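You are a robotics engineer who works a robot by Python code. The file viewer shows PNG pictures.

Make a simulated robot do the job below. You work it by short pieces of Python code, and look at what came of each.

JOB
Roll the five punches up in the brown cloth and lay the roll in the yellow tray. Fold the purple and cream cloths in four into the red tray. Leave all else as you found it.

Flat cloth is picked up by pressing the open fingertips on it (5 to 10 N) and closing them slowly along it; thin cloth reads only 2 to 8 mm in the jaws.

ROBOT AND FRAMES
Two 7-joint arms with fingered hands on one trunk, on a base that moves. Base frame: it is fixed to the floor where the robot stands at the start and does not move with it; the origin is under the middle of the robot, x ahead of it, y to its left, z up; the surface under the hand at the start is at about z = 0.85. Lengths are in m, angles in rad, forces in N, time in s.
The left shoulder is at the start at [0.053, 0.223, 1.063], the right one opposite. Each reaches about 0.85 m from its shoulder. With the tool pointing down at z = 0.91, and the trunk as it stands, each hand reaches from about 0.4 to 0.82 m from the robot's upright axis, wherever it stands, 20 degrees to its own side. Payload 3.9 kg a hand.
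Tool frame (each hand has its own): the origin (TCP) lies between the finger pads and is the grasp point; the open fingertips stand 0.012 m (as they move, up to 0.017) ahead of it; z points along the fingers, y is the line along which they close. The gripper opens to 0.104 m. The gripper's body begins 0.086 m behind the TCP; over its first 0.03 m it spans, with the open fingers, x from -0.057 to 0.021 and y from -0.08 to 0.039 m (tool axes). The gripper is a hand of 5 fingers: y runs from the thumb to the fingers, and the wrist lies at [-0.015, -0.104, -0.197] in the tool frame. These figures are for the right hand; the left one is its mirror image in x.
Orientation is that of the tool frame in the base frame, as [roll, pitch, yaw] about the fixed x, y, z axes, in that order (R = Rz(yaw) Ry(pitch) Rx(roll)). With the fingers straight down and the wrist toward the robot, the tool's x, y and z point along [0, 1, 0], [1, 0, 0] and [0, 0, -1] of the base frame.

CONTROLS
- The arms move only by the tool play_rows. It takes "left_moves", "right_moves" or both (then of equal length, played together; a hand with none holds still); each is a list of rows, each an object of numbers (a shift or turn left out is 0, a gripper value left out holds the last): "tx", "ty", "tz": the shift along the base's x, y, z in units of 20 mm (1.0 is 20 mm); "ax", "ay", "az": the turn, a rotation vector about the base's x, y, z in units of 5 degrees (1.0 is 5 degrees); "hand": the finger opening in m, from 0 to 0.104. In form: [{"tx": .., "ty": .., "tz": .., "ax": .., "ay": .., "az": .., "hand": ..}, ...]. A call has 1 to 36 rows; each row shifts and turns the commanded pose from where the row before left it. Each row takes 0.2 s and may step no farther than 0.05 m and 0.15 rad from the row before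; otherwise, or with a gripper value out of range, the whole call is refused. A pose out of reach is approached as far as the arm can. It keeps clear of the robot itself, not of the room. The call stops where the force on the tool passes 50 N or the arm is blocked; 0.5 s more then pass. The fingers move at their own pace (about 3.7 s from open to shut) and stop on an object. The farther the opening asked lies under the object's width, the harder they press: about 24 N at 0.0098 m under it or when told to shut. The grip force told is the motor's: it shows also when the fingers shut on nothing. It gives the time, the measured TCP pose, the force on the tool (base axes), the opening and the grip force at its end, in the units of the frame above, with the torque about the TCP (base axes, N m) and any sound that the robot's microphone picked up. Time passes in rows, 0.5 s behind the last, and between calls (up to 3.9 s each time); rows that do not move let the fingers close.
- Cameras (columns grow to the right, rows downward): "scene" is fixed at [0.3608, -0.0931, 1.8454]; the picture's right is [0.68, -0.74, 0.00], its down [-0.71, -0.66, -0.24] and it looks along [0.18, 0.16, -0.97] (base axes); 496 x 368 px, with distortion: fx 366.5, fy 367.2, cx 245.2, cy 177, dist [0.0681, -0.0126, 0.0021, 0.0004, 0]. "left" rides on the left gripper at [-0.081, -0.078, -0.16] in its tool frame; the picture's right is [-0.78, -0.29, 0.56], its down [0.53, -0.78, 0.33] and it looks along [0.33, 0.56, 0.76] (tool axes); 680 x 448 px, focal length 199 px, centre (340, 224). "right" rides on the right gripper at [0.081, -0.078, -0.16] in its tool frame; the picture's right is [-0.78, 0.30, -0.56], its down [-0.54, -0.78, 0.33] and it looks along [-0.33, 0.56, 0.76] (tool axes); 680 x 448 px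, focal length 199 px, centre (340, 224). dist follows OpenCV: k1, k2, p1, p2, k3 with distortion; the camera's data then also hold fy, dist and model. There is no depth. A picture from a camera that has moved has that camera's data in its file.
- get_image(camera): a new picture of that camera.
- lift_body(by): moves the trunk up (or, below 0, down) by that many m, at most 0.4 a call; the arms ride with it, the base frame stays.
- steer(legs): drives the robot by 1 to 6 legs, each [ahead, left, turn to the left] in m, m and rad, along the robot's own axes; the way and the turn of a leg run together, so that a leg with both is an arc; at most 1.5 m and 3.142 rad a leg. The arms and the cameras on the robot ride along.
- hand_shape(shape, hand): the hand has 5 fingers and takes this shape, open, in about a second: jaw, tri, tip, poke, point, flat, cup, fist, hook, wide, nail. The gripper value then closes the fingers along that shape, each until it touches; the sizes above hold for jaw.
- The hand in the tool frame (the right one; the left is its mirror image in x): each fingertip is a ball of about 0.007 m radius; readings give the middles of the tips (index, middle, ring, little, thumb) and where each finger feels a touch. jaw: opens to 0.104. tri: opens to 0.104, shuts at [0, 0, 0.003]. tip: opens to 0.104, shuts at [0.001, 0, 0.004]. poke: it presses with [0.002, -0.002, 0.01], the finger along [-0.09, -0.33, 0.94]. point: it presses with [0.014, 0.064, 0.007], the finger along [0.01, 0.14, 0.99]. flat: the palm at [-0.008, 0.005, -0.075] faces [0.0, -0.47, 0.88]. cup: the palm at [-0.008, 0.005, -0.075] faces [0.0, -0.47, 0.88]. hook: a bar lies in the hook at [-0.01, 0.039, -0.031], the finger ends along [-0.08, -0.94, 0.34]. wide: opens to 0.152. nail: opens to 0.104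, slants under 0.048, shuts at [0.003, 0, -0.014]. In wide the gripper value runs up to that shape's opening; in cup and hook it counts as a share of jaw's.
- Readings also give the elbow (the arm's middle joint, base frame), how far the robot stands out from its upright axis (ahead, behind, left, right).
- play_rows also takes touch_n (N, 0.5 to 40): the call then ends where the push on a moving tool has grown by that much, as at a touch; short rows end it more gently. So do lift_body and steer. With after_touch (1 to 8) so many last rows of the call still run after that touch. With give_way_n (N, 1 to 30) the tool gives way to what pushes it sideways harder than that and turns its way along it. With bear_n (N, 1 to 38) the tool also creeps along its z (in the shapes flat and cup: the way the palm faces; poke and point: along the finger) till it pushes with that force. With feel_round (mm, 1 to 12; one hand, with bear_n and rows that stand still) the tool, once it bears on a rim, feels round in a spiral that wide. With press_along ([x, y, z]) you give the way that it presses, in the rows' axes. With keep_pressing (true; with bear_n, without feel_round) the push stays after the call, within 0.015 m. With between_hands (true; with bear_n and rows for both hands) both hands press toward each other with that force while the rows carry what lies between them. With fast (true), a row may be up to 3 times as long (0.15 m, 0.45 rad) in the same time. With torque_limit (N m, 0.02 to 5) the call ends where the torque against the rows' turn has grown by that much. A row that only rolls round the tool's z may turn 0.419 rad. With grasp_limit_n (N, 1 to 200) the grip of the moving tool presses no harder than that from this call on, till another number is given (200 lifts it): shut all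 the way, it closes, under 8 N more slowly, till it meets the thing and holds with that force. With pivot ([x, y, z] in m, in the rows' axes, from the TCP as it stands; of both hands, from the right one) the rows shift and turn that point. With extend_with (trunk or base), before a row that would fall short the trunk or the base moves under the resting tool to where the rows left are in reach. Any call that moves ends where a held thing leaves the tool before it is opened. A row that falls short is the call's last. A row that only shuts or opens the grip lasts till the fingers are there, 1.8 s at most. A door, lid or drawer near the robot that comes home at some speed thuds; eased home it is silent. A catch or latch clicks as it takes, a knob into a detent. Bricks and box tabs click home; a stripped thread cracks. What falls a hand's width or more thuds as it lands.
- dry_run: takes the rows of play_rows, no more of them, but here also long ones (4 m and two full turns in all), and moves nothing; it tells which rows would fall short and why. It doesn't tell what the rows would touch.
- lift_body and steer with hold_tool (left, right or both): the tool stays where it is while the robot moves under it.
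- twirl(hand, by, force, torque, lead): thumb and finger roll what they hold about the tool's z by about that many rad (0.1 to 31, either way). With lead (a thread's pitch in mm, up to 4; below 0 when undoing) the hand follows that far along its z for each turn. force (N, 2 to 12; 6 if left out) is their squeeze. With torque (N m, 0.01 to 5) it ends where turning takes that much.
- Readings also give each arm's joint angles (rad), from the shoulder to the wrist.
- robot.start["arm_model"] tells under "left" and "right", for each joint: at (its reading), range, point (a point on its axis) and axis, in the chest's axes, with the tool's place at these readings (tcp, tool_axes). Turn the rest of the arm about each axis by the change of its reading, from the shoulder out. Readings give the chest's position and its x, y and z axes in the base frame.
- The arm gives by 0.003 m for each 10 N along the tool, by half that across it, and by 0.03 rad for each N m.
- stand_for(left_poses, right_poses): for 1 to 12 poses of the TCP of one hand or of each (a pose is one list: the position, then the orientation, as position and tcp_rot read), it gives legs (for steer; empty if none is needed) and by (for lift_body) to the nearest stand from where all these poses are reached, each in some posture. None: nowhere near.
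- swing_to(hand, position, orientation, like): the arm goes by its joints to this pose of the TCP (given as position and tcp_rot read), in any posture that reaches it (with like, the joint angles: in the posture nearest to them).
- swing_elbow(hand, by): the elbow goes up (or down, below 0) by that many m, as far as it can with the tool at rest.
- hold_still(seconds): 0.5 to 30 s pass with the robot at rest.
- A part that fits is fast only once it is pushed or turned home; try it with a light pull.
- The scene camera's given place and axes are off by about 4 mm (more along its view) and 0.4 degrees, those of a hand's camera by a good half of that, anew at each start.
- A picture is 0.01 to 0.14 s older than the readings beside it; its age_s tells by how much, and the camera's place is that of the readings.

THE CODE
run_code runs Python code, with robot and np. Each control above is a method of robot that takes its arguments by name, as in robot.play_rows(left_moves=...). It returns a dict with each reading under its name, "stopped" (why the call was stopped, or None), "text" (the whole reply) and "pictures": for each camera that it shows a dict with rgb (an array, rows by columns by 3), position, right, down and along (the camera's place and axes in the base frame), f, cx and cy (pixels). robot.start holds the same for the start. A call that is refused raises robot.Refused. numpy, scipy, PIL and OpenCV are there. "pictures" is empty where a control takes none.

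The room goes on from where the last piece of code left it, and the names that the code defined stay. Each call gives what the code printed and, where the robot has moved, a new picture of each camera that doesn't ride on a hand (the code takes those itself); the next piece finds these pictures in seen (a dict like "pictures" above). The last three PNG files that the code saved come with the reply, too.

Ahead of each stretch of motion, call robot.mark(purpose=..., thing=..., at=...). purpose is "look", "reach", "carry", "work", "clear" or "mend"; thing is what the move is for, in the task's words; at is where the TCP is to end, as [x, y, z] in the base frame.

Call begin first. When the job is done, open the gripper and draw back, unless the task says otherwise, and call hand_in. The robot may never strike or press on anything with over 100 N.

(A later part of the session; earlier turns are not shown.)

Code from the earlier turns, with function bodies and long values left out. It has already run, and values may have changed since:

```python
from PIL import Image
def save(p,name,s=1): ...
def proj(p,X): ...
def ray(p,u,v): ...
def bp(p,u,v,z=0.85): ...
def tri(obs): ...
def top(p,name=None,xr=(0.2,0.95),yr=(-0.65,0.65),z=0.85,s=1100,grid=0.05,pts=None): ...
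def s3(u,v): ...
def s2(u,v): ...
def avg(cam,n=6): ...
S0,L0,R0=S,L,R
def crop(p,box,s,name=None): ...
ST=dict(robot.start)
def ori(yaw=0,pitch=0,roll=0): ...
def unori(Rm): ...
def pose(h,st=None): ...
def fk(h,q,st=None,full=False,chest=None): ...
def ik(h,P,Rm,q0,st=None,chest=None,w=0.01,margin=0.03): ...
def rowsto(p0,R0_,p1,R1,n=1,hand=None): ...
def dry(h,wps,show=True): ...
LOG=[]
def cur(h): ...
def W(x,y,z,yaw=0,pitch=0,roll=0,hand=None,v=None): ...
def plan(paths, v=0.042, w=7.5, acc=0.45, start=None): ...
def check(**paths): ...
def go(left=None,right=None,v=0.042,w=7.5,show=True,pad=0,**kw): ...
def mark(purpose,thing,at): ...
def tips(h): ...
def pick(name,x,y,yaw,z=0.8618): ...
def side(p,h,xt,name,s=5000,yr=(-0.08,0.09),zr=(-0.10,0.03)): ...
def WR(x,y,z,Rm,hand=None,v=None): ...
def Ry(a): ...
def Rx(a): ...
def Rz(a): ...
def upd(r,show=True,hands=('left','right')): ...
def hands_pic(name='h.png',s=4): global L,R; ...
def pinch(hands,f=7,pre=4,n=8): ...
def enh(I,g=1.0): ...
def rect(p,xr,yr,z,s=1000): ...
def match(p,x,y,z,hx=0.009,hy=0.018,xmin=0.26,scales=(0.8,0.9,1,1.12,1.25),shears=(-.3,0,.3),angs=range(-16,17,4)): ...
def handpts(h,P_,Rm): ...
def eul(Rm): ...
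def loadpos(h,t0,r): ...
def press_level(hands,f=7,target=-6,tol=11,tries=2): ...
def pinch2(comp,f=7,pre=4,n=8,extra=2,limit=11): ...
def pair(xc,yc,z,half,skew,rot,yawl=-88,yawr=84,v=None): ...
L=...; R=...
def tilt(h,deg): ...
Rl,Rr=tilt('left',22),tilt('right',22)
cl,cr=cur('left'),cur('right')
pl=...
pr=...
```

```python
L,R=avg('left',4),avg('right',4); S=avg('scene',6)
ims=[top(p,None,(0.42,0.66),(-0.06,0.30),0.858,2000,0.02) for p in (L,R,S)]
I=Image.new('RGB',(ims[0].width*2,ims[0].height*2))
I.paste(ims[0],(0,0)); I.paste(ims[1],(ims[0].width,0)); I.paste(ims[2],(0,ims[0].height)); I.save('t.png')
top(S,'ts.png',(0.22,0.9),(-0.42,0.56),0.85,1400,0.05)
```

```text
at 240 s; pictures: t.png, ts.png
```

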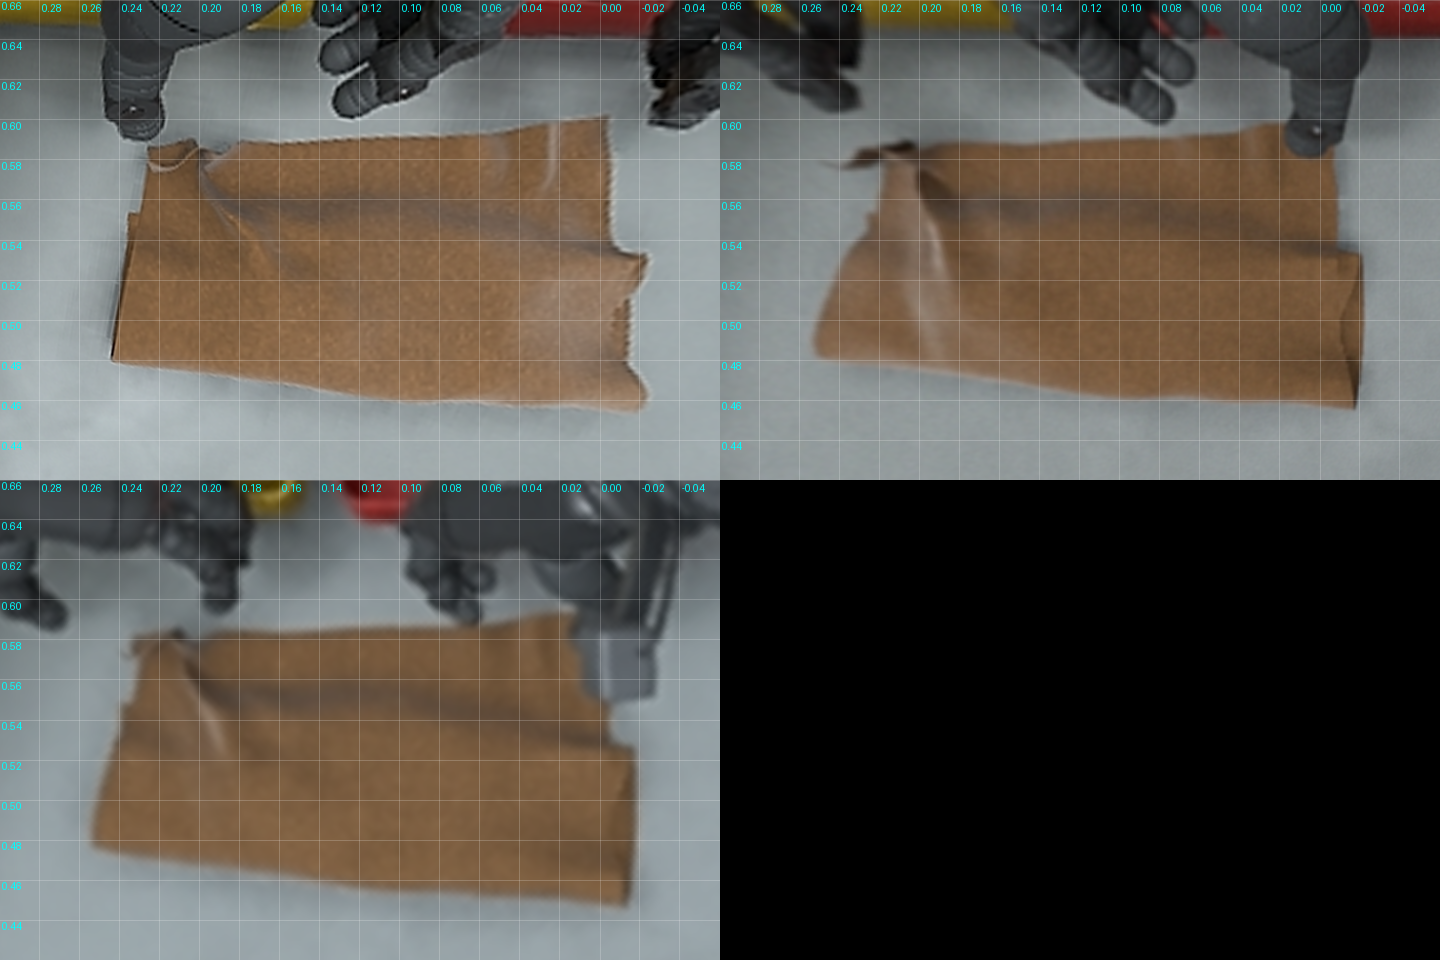

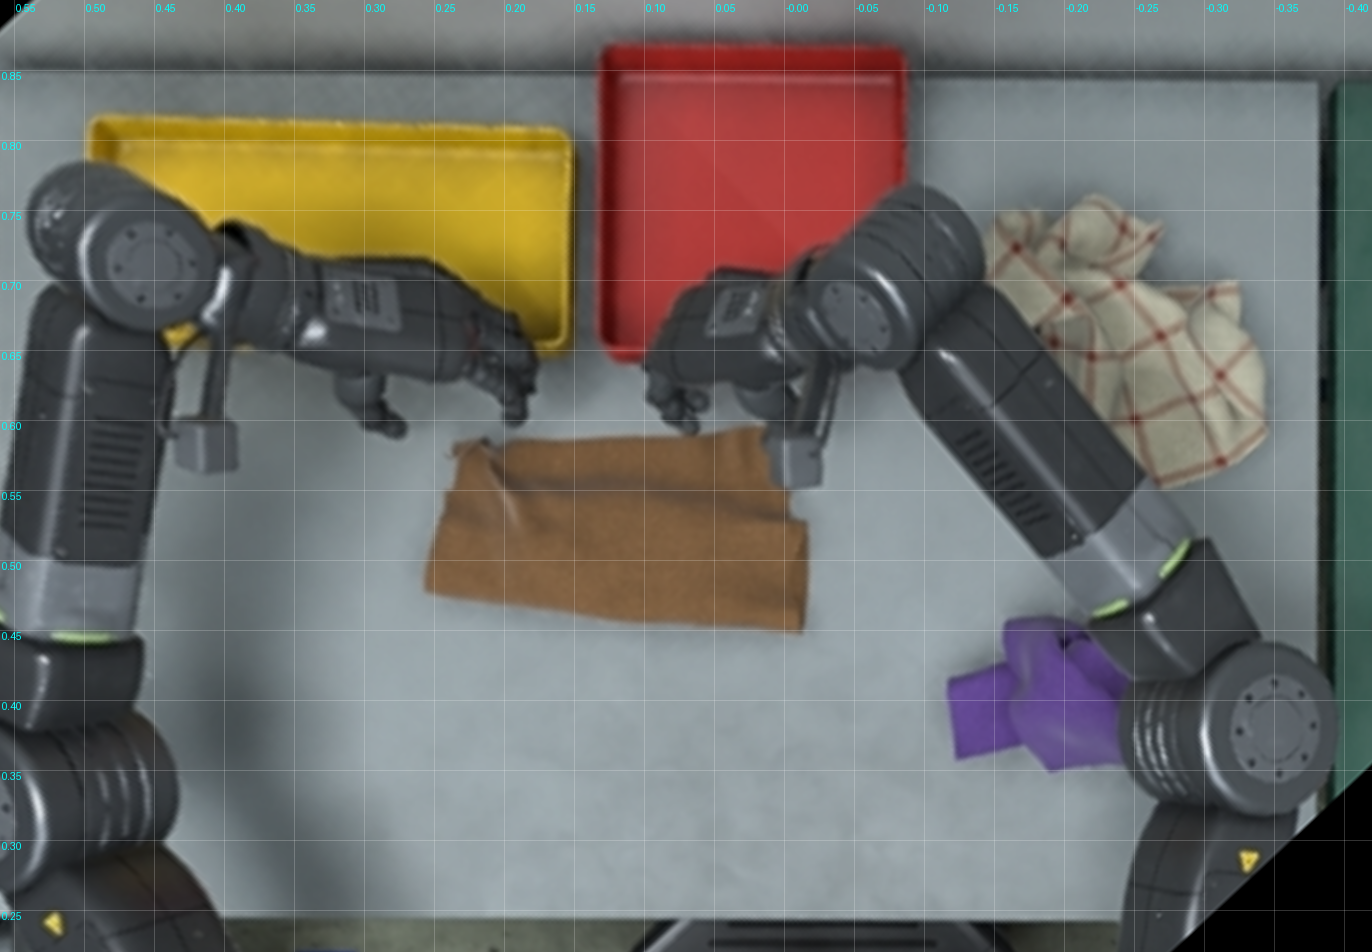

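```python
pl=[W(0.545,0.165,0.945,-42,2,-4,hand=0.104),W(0.506,0.108,0.905,-4,0,0,hand=0.104)]
pr=[W(0.555,-0.05,0.955,68,2,6,hand=0.04),W(0.53,-0.11,0.955,65,0,0,hand=0.04)]
if check(left=pl,right=pr):
    mark('reach','roll of brown cloth',[0.506,0.108,0.905])
    r=go(pl,pr)
    L,R=avg('left',3),avg('right',3)
    save(R,'r.png',2); save(L,'l.png',2)
    P_,Rm=pose('left'); 
    tp=[P_+Rm@np.array(t) for t in [(-0.006,0.059,0.003),(0.011,0.059,0.004),(0.028,0.06,0),(0,-0.06,0.002)]]
    ims=[top(p,None,(0.42,0.66),(-0.06,0.30),0.858,2000,0.02,pts=tp) for p in (L,R)]
    I=Image.new('RGB',(ims[0].width*2,ims[0].height)); I.paste(ims[0],(0,0)); I.paste(ims[1],(ims[0].width,0)); I.save('t.png')
    print(ST['left_fingertips'])
```

```text
12 rows: every row is in reach
 t=243.8 left [0.506  0.1081 0.9054] [-3.8  0.3  0.2] F [0.6, -0.1, -0.4] gap 0.1035 grip 0.2 []
 t=243.8 right [ 0.5299 -0.1096  0.9549] [65.1  0.1  0.1] F [-0.1, 0.3, 0.2] gap 0.0367 grip 0.1 []
[[-0.0056, 0.058, 0.0029], [0.0116, 0.0587, 0.0033], [0.0282, 0.0592, 0.0003], [0.0429, 0.0564, -0.0184], [0.0006, -0.0607, 0.001]]
at 244 s; pictures: scene, r.png, l.png, t.png
```

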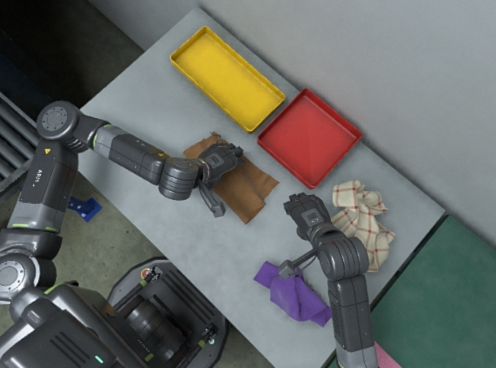

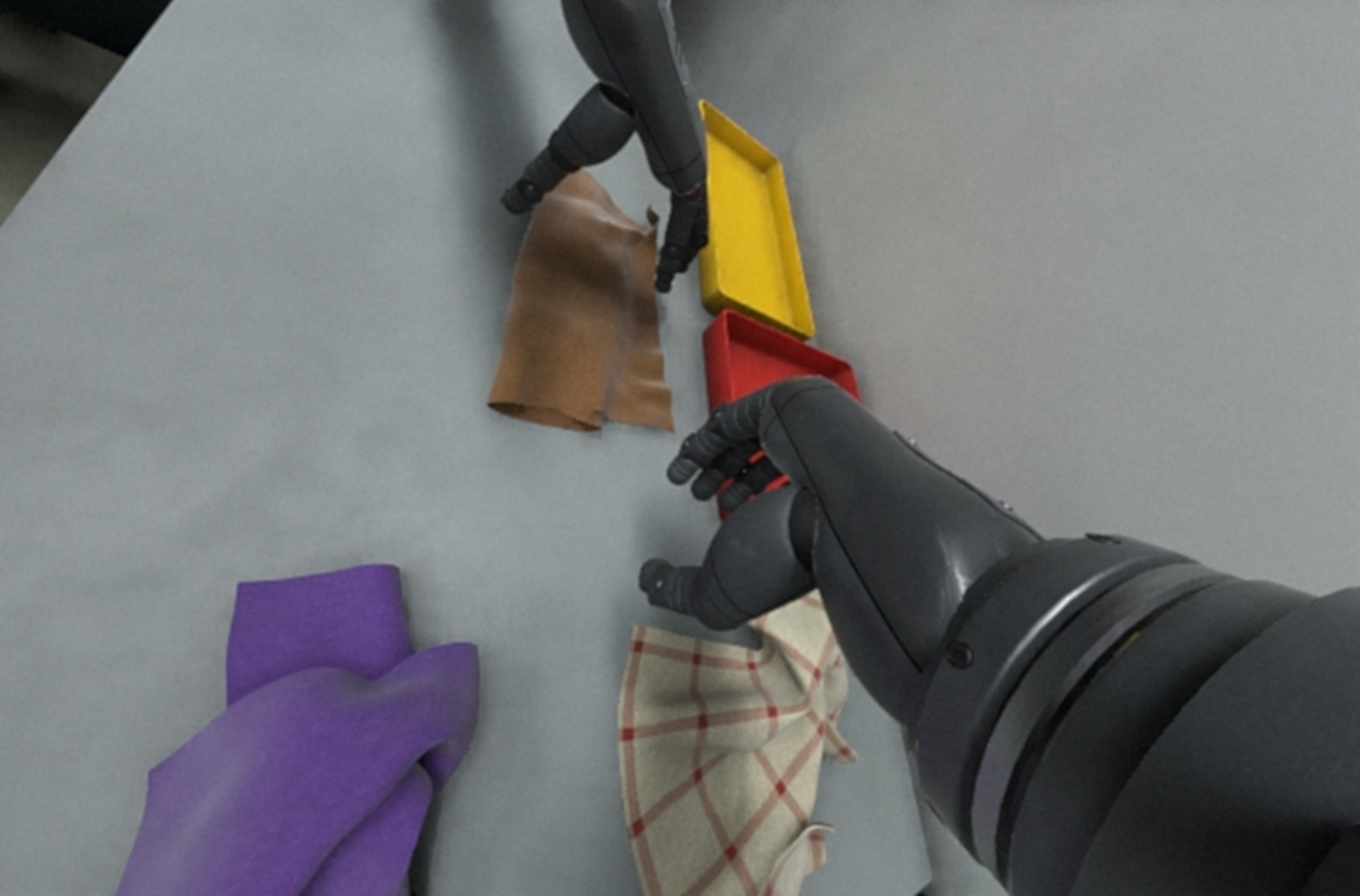

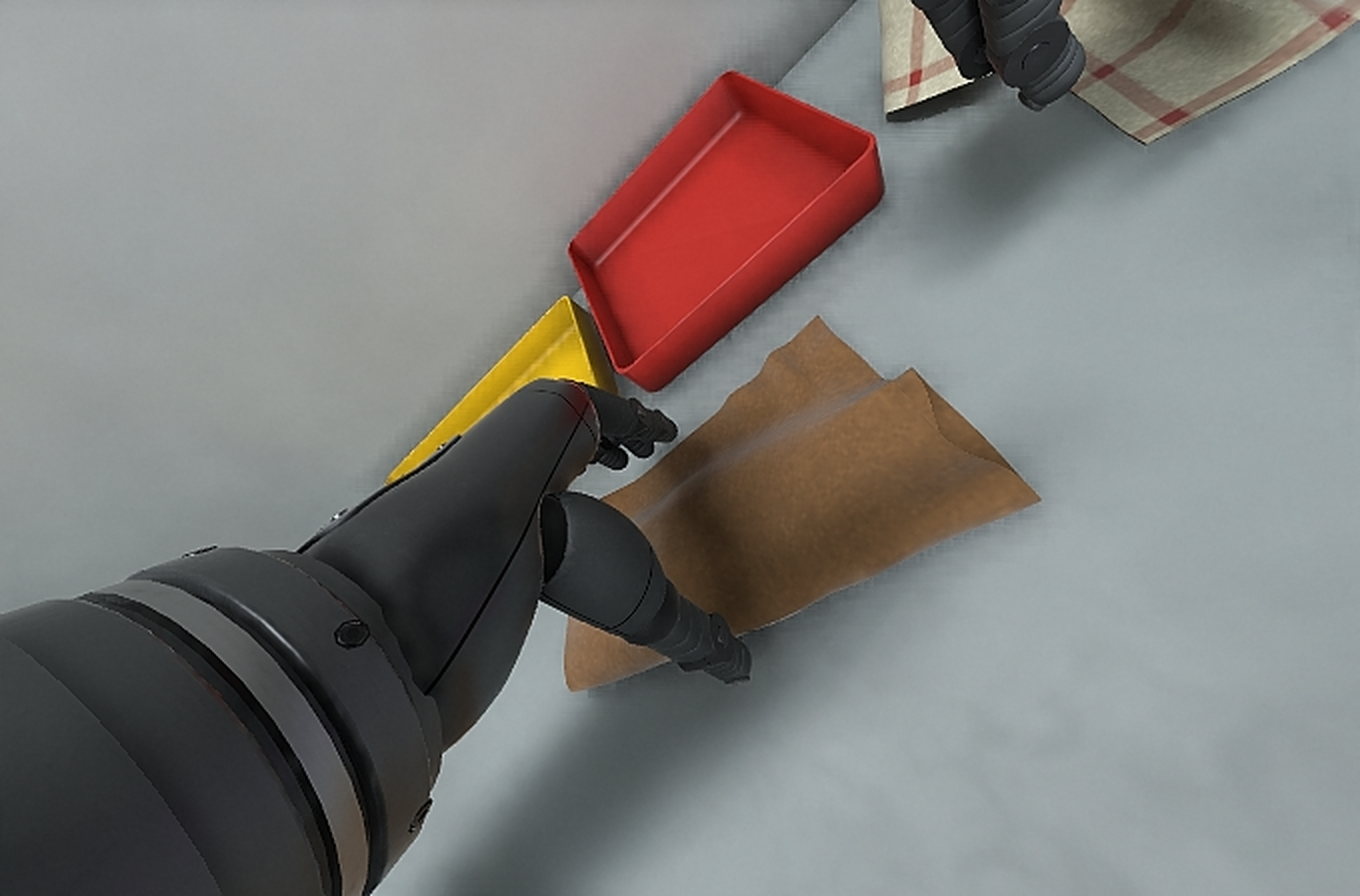

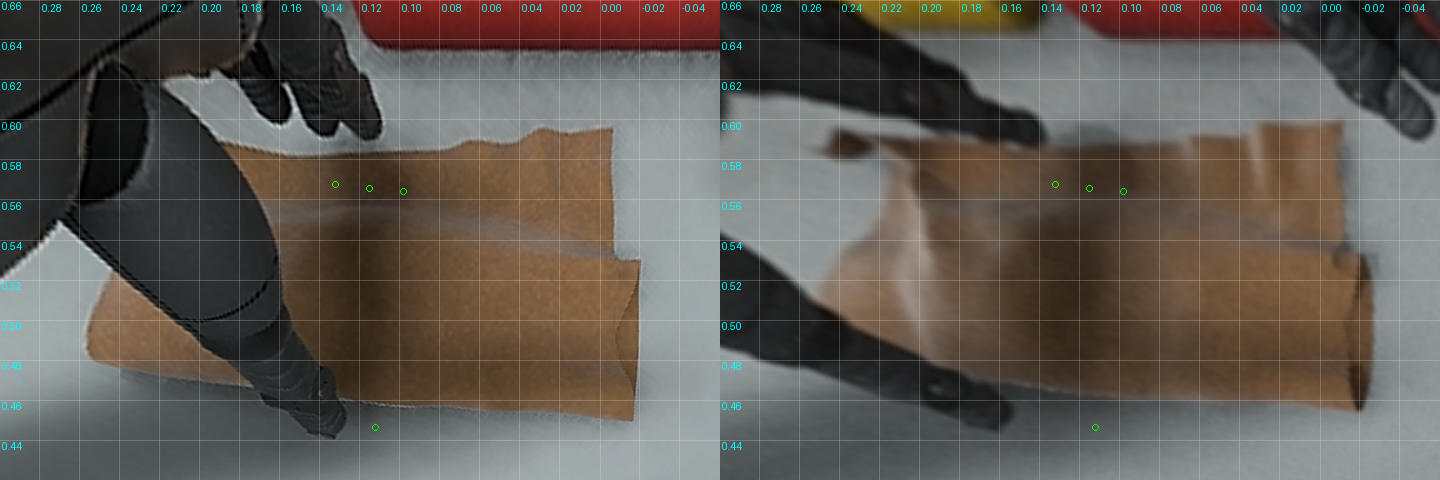

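```python
mark('reach','roll of brown cloth',[0.506,0.108,0.861])
r=go([W(0.506,0.108,0.872,-4,0,0),W(0.506,0.108,0.8605,-4,0,0,v=0.005)],touch_n=6)
print(r['stopped'],ST.get('left_touch'))
if cur('left')[2]<0.864:
    r=robot.play_rows(left_moves=[{} for i in range(2)]+[dict(hand=0.0) for i in range(10)],bear_n=4,grasp_limit_n=20); upd(r,hands=['left'])
    print(ST['left_fingertips'])
L,R=avg('left',3),avg('right',3)
a=crop(L,(260,150,540,380),3); b=crop(R,(210,60,400,230),4)
I=Image.new('RGB',(a.width+b.width,max(a.height,b.height))); I.paste(a,(0,0)); I.paste(b,(a.width,0)); I.save('h.png')
```

```text
t=246.0 left [0.5056 0.1085 0.8612] [-3.8 -0.1 -0.1] F [-0.2, 0.4, 1.6] gap 0.1035 grip 0.0 []
None None
 t=250.3 left [0.5058 0.108  0.8613] [-3.9 -0.4  0. ] F [0.3, 0.7, 4.1] gap 0.0756 grip 19.8 [('left_touch', [None, None, None, None, [-0.0013, -0.0419, 0.0016]])]
[[-0.006, 0.0438, 0.0035], [0.0108, 0.044, 0.004], [0.0271, 0.0446, -0.0003], [0.0432, 0.0402, -0.0126], [-0.0008, -0.0472, 0.003]]
at 250 s; pictures: scene, h.png
```

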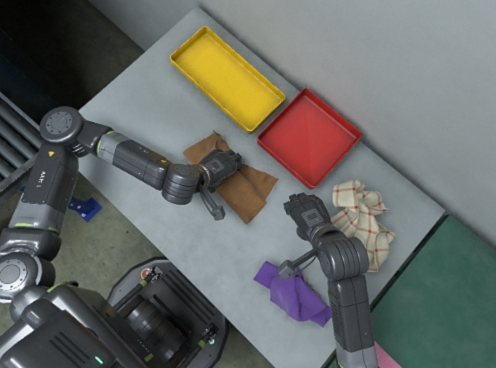

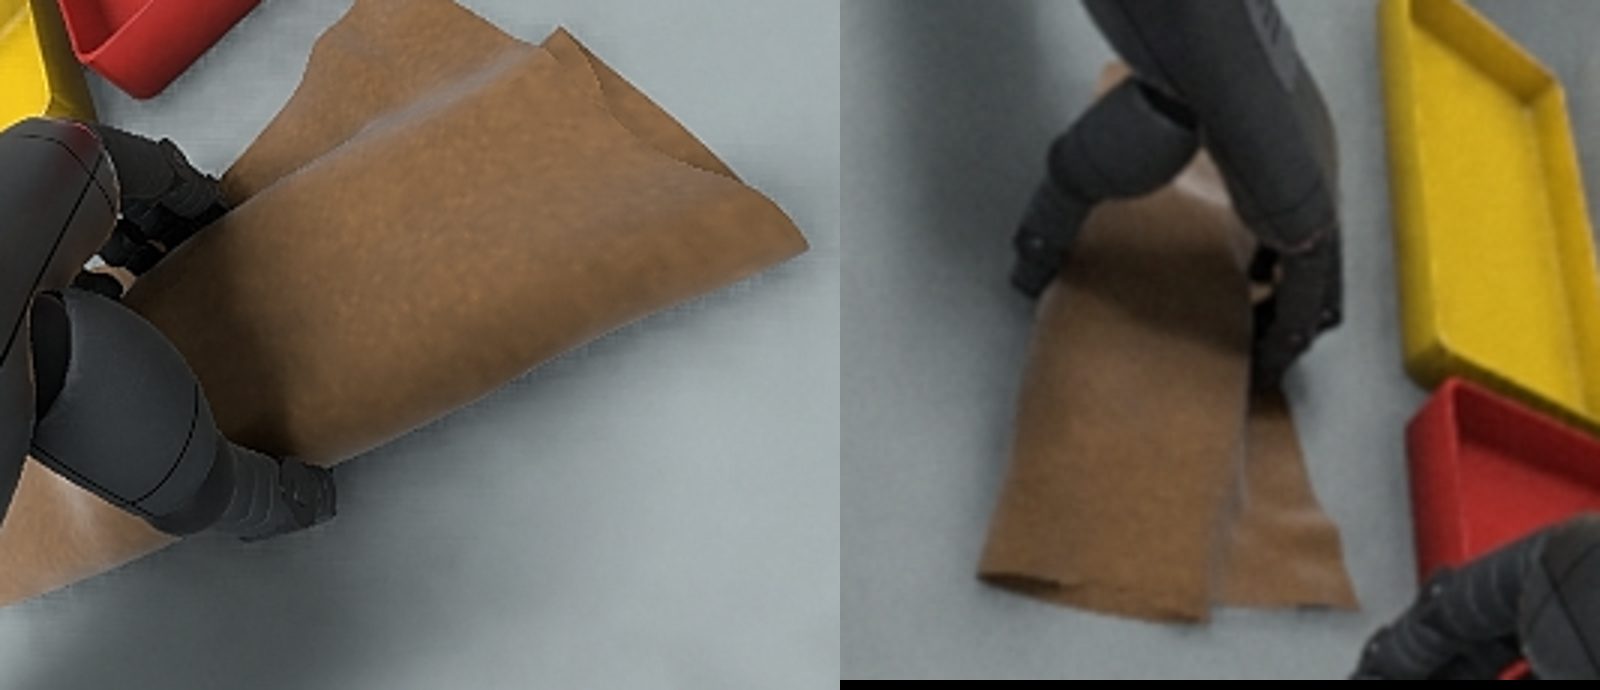

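```python
mark('carry','roll of brown cloth',[0.506,0.108,0.885])
r=go([W(0.506,0.108,0.885,-4,0,0,v=0.005)],pad=3)
print(r['text'][:900])
L,R=avg('left',3),avg('right',3)
a=crop(L,(260,150,540,380),3); b=crop(R,(210,60,400,230),4)
I=Image.new('RGB',(a.width+b.width,max(a.height,b.height))); I.paste(a,(0,0)); I.paste(b,(a.width,0)); I.save('h.png')
```

```text
t=252.4 left [0.5062 0.108  0.8856] [-4.  -0.2 -0.1] F [2.2, -0.1, 3.2] gap 0.0304 grip 7.4 []
clock: 252.4
left_position: [0.5062, 0.108, 0.8856]
left_tcp_rot: [3.138, 0.002, 1.501]
left_wrist_force: [2.2, -0.1, 3.2]
left_mean force: [1.87, 0.04, 1.68]
left_torque: [-0.04, -0.04, -0.04]
left_finger_gap: 0.0304
left_gripper_force: 7.4
left_shape: jaw
left_fingertips: [[-0.0059, 0.0202, 0.003], [0.0112, 0.0212, 0.0039], [0.0271, 0.0338, -0.0002], [0.0428, 0.0179, -0.0114], [-0.0005, -0.0201, 0.0019]]
left_joint angles: [1.571, 0.689, -1.319, 2.059, 0.918, -1.552, 1.229]
left_elbow: [0.316, 0.417, 1.027]
right_position: [0.53, -0.1098, 0.9549]
right_tcp_rot: [-3.14, -0.002, 2.707]
right_wrist_force: [-0.3, 0.1, 0.1]
right_mean force: [-0.32, 0.09, 0.05]
right_torque: [-0.02, -0.03, -0.02]
right_finger_gap: 0.0367
right_gripper_force: 0.0
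right_shape: jaw
right_fingertips: [[0.0056, 0.0271, 0.0038], [-0.0111, 0.0264, 0.0036], [-0.0279, 0.0284, -0.0004], [-0.0432, 0.0295, -0.0113], [0
at 253 s; pictures: scene, h.png
```

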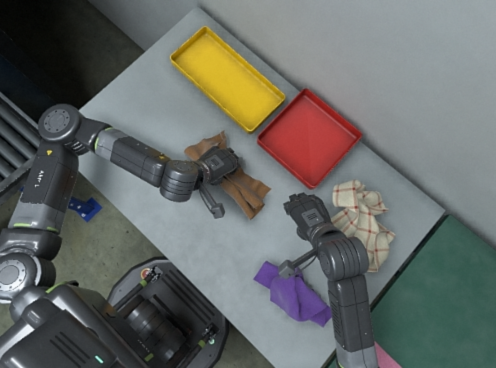

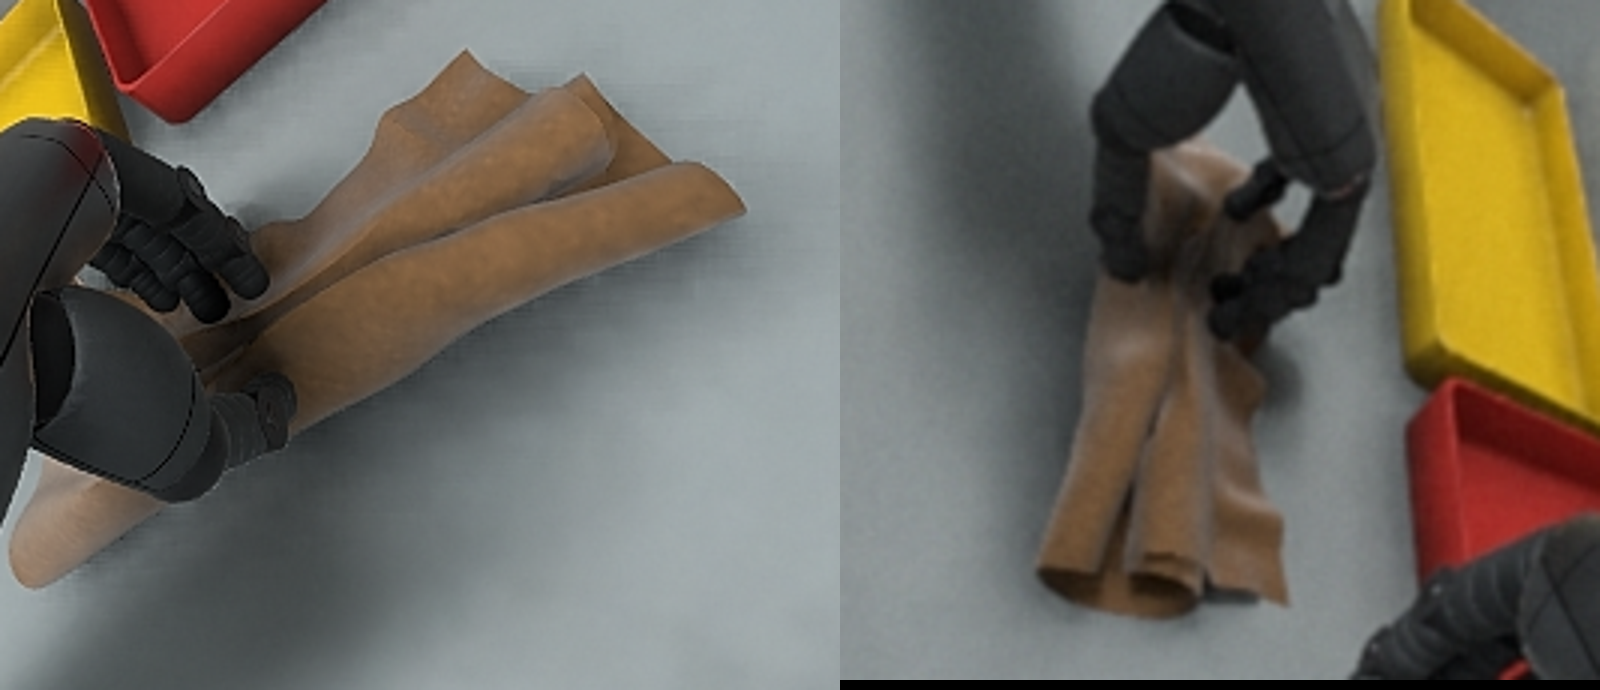

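```python
r=robot.get_image(camera='left'); print(r['text'][:700])
L,R=avg('left',4),avg('right',4); S=avg('scene',6)
a=crop(L,(260,150,540,380),3); b=crop(R,(230,90,360,230),5)
I=Image.new('RGB',(a.width+b.width,max(a.height,b.height))); I.paste(enh(a),(0,0)); I.paste(enh(b),(a.width,0)); I.save('h.png')
ims=[top(p,None,(0.42,0.66),(-0.06,0.30),0.865,2000,0.02) for p in (L,R,S)]
I=Image.new('RGB',(ims[0].width*2,ims[0].height*2))
I.paste(ims[0],(0,0)); I.paste(ims[1],(ims[0].width,0)); I.paste(ims[2],(0,ims[0].height)); I.save('t.png')
```

```text
taken
at 253 s; pictures: h.png, t.png
```

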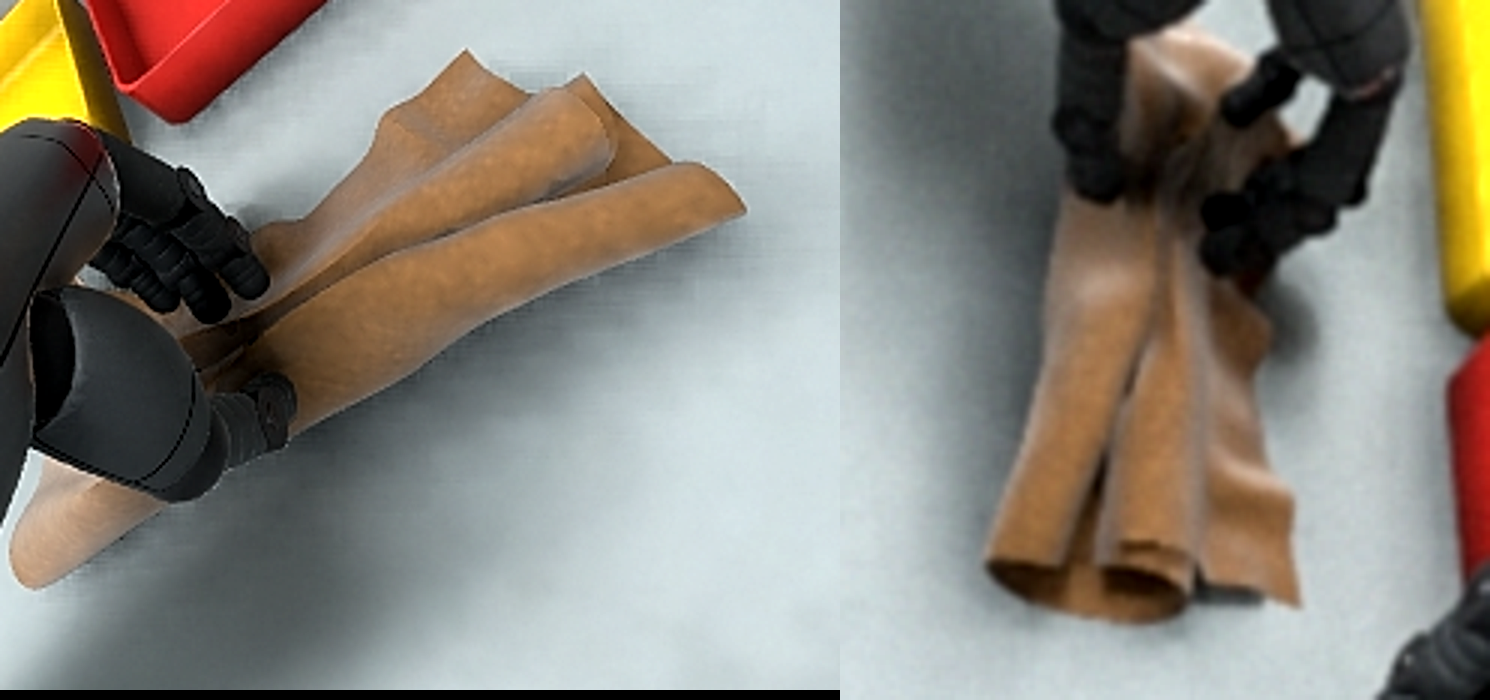

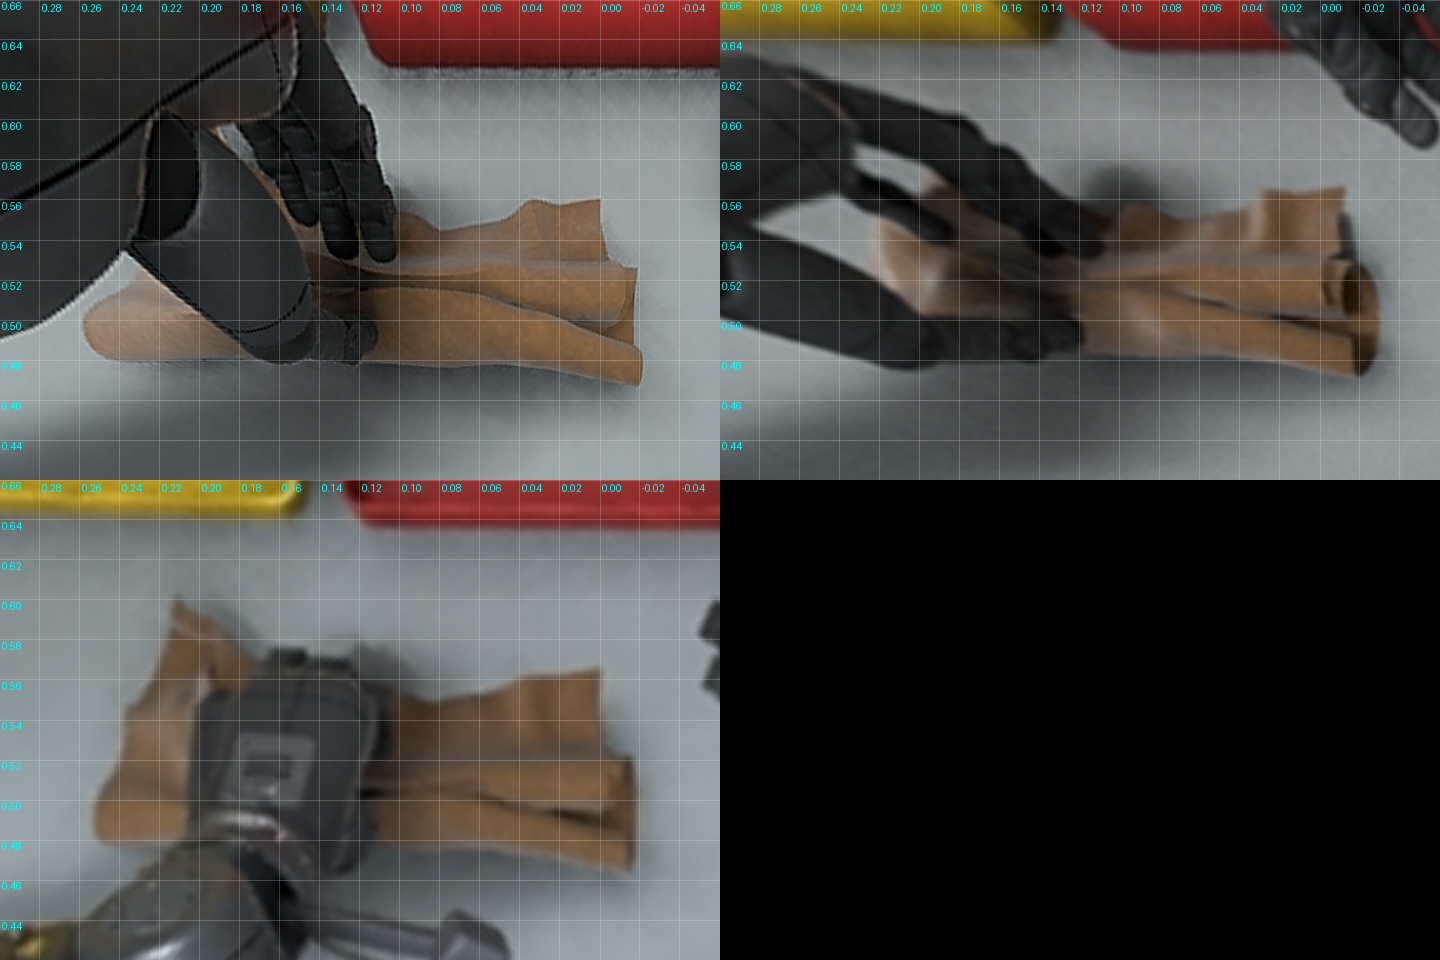

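```python
mark('mend','roll of brown cloth',[0.505,0.108,0.861])
r=go([W(0.505,0.108,0.8845,-4,0,0,hand=0.054,v=0.0005)],show=False)
print(cur('left'),ST['left_finger_gap'],ST['left_wrist_force'])
r=go([W(0.505,0.108,0.8615,-4,0,0,hand=0.056,v=0.005)],touch_n=8)
print(r['stopped'],ST.get('left_touch'),ST['left_fingertips'])
L,R=avg('left',3),avg('right',3)
a=crop(L,(260,150,540,380),3); b=crop(R,(230,90,360,230),5)
I=Image.new('RGB',(a.width+b.width,max(a.height,b.height))); I.paste(enh(a),(0,0)); I.paste(enh(b),(a.width,0)); I.save('h.png')
```

```text
[ 0.5039      0.1082      0.8823     -3.99706562  0.49231885  0.22919158] 0.054 [0.1, 0.1, -0.5]
STOPPED: stopped in row 4 (left hand): the force on the tool changed by as much as was asked; the commanded pose now lies on the row's line, as far along as the tool got
 t=256.4 left [0.5056 0.1081 0.8782] [-3.9 -0.2  0.1] F [0.4, 0.2, 2.0] gap 0.0563 grip 0.2 []
stopped in row 4 (left hand): the force on the tool changed by as much as was asked; the commanded pose now lies on the row's line, as far along as the tool got None [[-0.0057, 0.0351, 0.0037], [0.0106, 0.0346, 0.0034], [0.0273, 0.0354, -0.0004], [0.0427, 0.0386, -0.0126], [0.0, -0.0356, 0.0041]]
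at 257 s; pictures: scene, h.png
```

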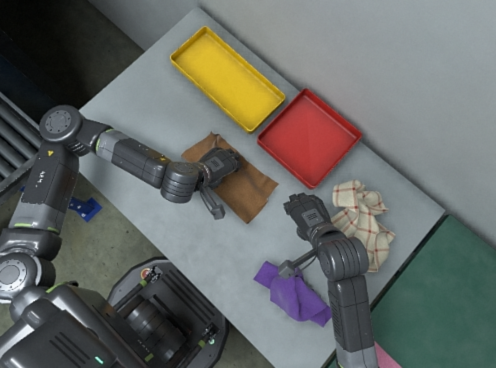

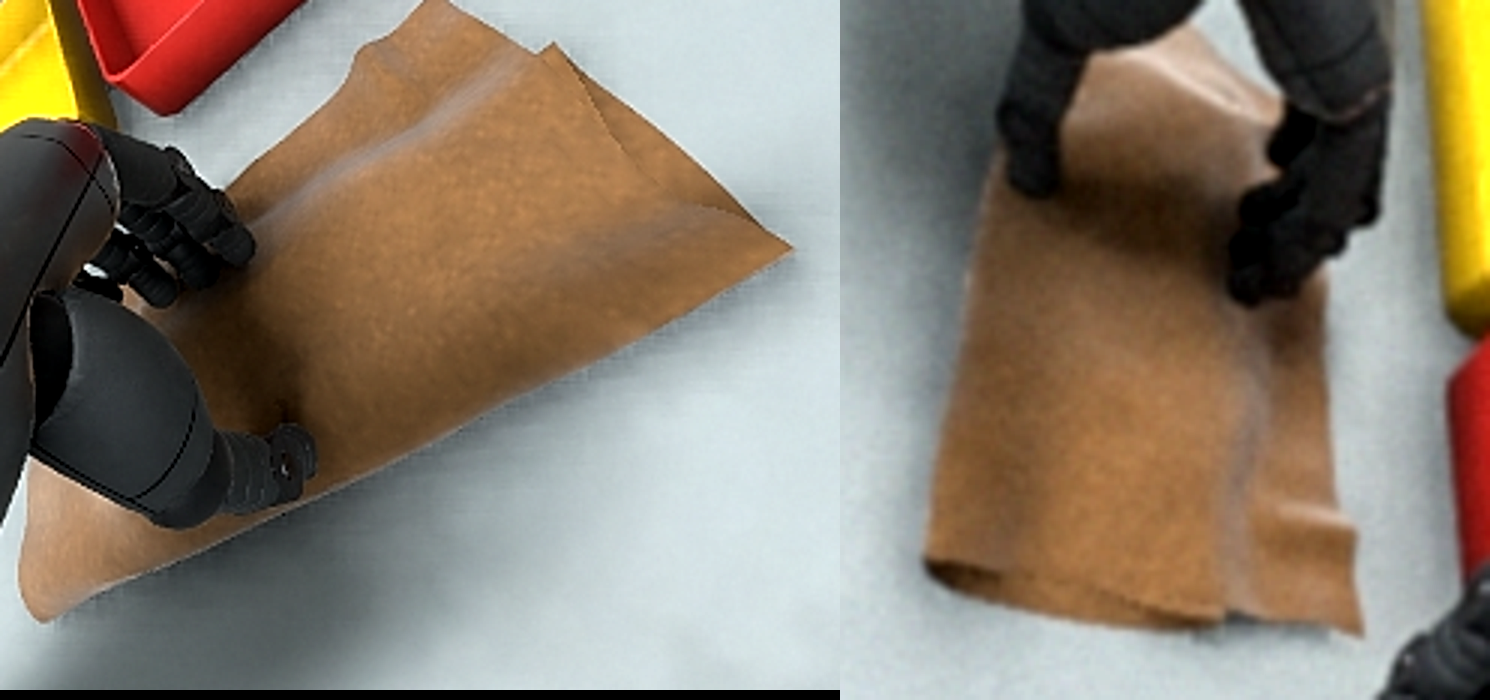

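```python
print(ST['stands out'],ST['trunk travel left (down, up)'],ST['chest position'],ST['chest axes'],ST['robot x, y, heading'])
def P6(x,y,z,Rm): return [x,y,z]+list(eul(Rm))
r=robot.stand_for(left_poses=[P6(0.72,0.42,0.885,ori(0)),P6(0.72,0.42,0.95,ori(0))],right_poses=[P6(0.72,0.22,0.885,ori(0)),P6(0.72,0.22,0.95,ori(0))]); print(r['text'])
r=robot.stand_for(left_poses=[P6(0.715,0.42,0.885,ori(0)),P6(0.51,0.215,0.861,ori(0))],right_poses=[P6(0.715,0.22,0.885,ori(20)),P6(0.5,0.005,0.861,ori(0))]); print(r['text'])
for yaw in (0,20,35):
    check(right=[W(0.55,0.0,0.96,yaw),W(0.715,0.22,0.95,yaw),W(0.715,0.22,0.89,yaw)])
S=avg('scene',6); save(S,'s.png',2)
top(S,'ts.png',(-0.3,0.6),(-0.5,0.9),0.0,800,0.1)
```

```text
[0.6, 0.42, 0.48, 0.5] [-0.186, 0.206] [0.0162, -0.0002, 1.0679] [[0.9882, 0.0, -0.1534], [0.0, 1.0, 0.0002], [0.1534, -0.0002, 0.9882]] [0.002, 0.0007, -0.002]
legs: [[0.15, 0.075, 0.0], [0.0, 0.0, 0.262]]
by: 0.0
legs: [[0.15, 0.0, 0.0], [0.0, 0.0, 0.262]]
by: 0.0
19 rows: right hand would fall short: row 15, 16, 17 (row 15: joint 2 at its end (1 is at the shoulder); short by 0.021 m and 0.0 rad; no clear posture reaches the last pose from here; it does with the base 0.071 m ahead and 0.071 to the left and the trunk moved by -0.15; with extend_with the robot looks for a place from which the rows are in reach)
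16 rows: right hand would fall short: row 13, 14 (row 13: joint 2 at its end (1 is at the shoulder); short by 0.042 m and 0.0 rad; no clear posture reaches the last pose from here; it does with the base 0.071 m ahead and 0.071 to the left and the trunk moved by -0.15; with extend_with the robot looks for a place from which the rows are in reach)
15 rows: right hand would fall short: row 11, 12, 13 (row 11: the arm would meet the robot's body; short by 0.012 m and 0.0 rad; no clear posture reaches the last pose from here; it does with the base 0.071 m ahead and 0.071 to the left and the trunk moved by -0.15; with extend_with the robot looks for a place from which the rows are in reach)
at 257 s; pictures: scene, s.png, ts.png
```

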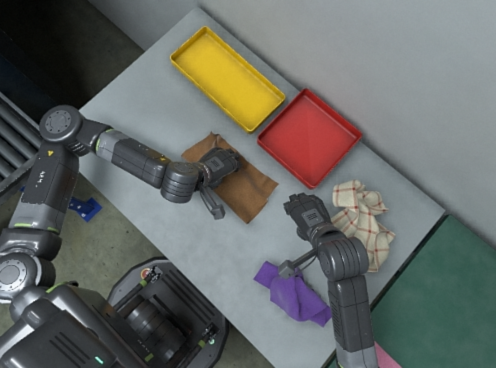

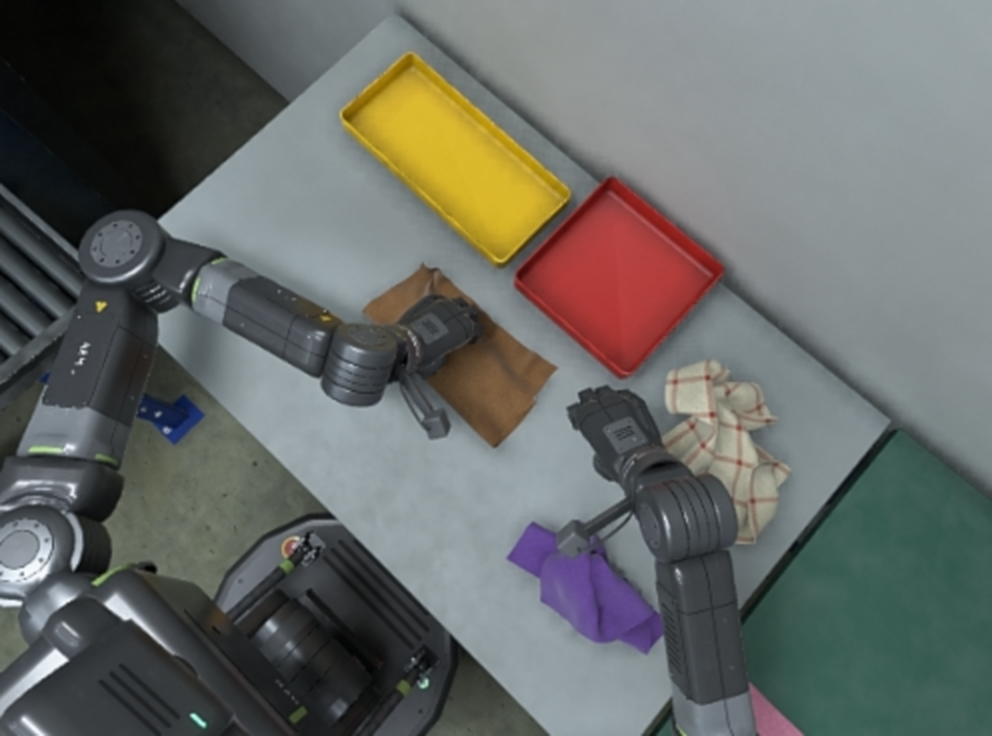

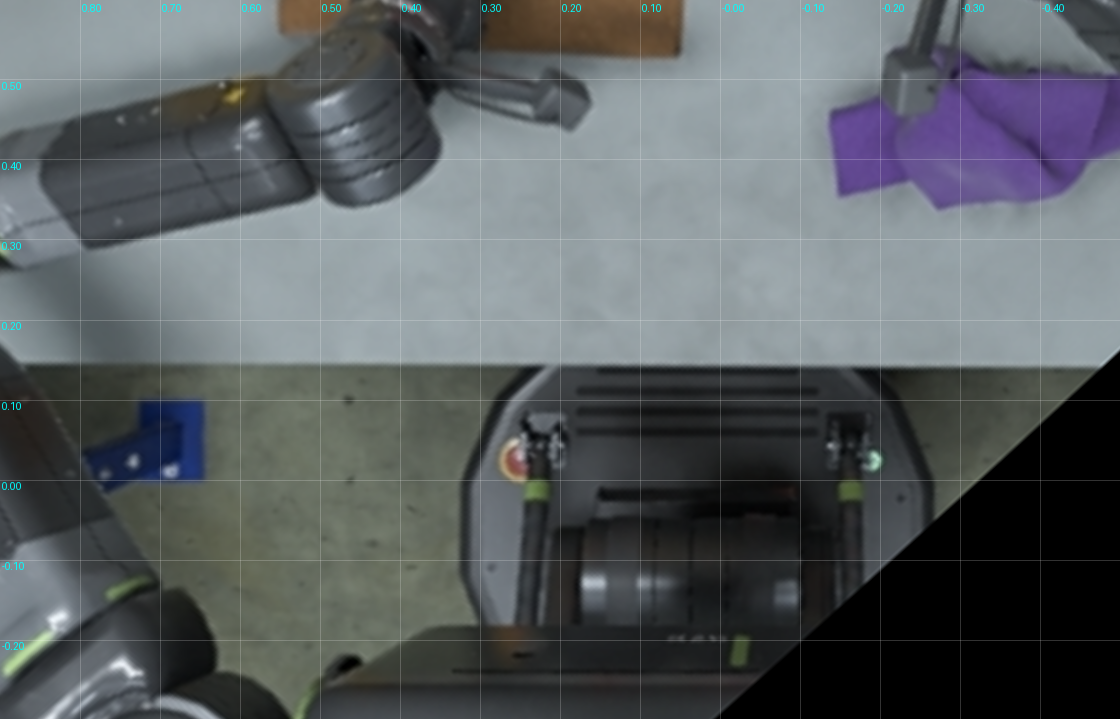

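```python
import os,time,glob
for f in sorted(glob.glob('*.png'),key=os.path.getmtime): print(f,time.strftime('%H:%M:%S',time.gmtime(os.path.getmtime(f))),Image.open(f).size)
print(os.getcwd())
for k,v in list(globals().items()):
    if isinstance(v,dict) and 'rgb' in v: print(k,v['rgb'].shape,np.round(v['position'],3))
print(len(LOG), type(LOG[0]))
```

```text
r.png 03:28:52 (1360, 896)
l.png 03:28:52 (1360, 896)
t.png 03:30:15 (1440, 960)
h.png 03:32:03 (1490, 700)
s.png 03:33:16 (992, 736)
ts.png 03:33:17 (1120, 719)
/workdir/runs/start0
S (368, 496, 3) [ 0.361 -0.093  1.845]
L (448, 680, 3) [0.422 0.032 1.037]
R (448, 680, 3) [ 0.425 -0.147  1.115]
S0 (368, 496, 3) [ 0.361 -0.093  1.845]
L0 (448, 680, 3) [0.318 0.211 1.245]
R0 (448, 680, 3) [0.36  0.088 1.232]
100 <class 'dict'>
at 257 s; pictures: none, as the robot has not moved
```

```python
save(L0,'l.png',2); save(R0,'r.png',2)
top(L0,'t.png',(0.25,0.7),(-0.1,0.55),0.857,2200,0.05)
print(LOG[-1].keys())
```

```text
dict_keys(['stopped', 'text', 'clock', 'left_position', 'left_tcp_rot', 'left_wrist_force', 'left_torque', 'left_finger_gap', 'left_gripper_force', 'left_shape', 'left_fingertips', 'left_joint angles', 'left_elbow', 'right_position', 'right_tcp_rot', 'right_wrist_force', 'right_torque', 'right_finger_gap', 'right_gripper_force', 'right_shape', 'right_fingertips', 'right_joint angles', 'right_elbow', "left joints allow a turn about the tool's z of", 'trunk travel left (down, up)', 'robot x, y, heading', 'stands out', 'chest position', 'chest axes', 'stopped in row 4 (left hand)'])
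at 257 s; pictures: l.png, r.png, t.png
```

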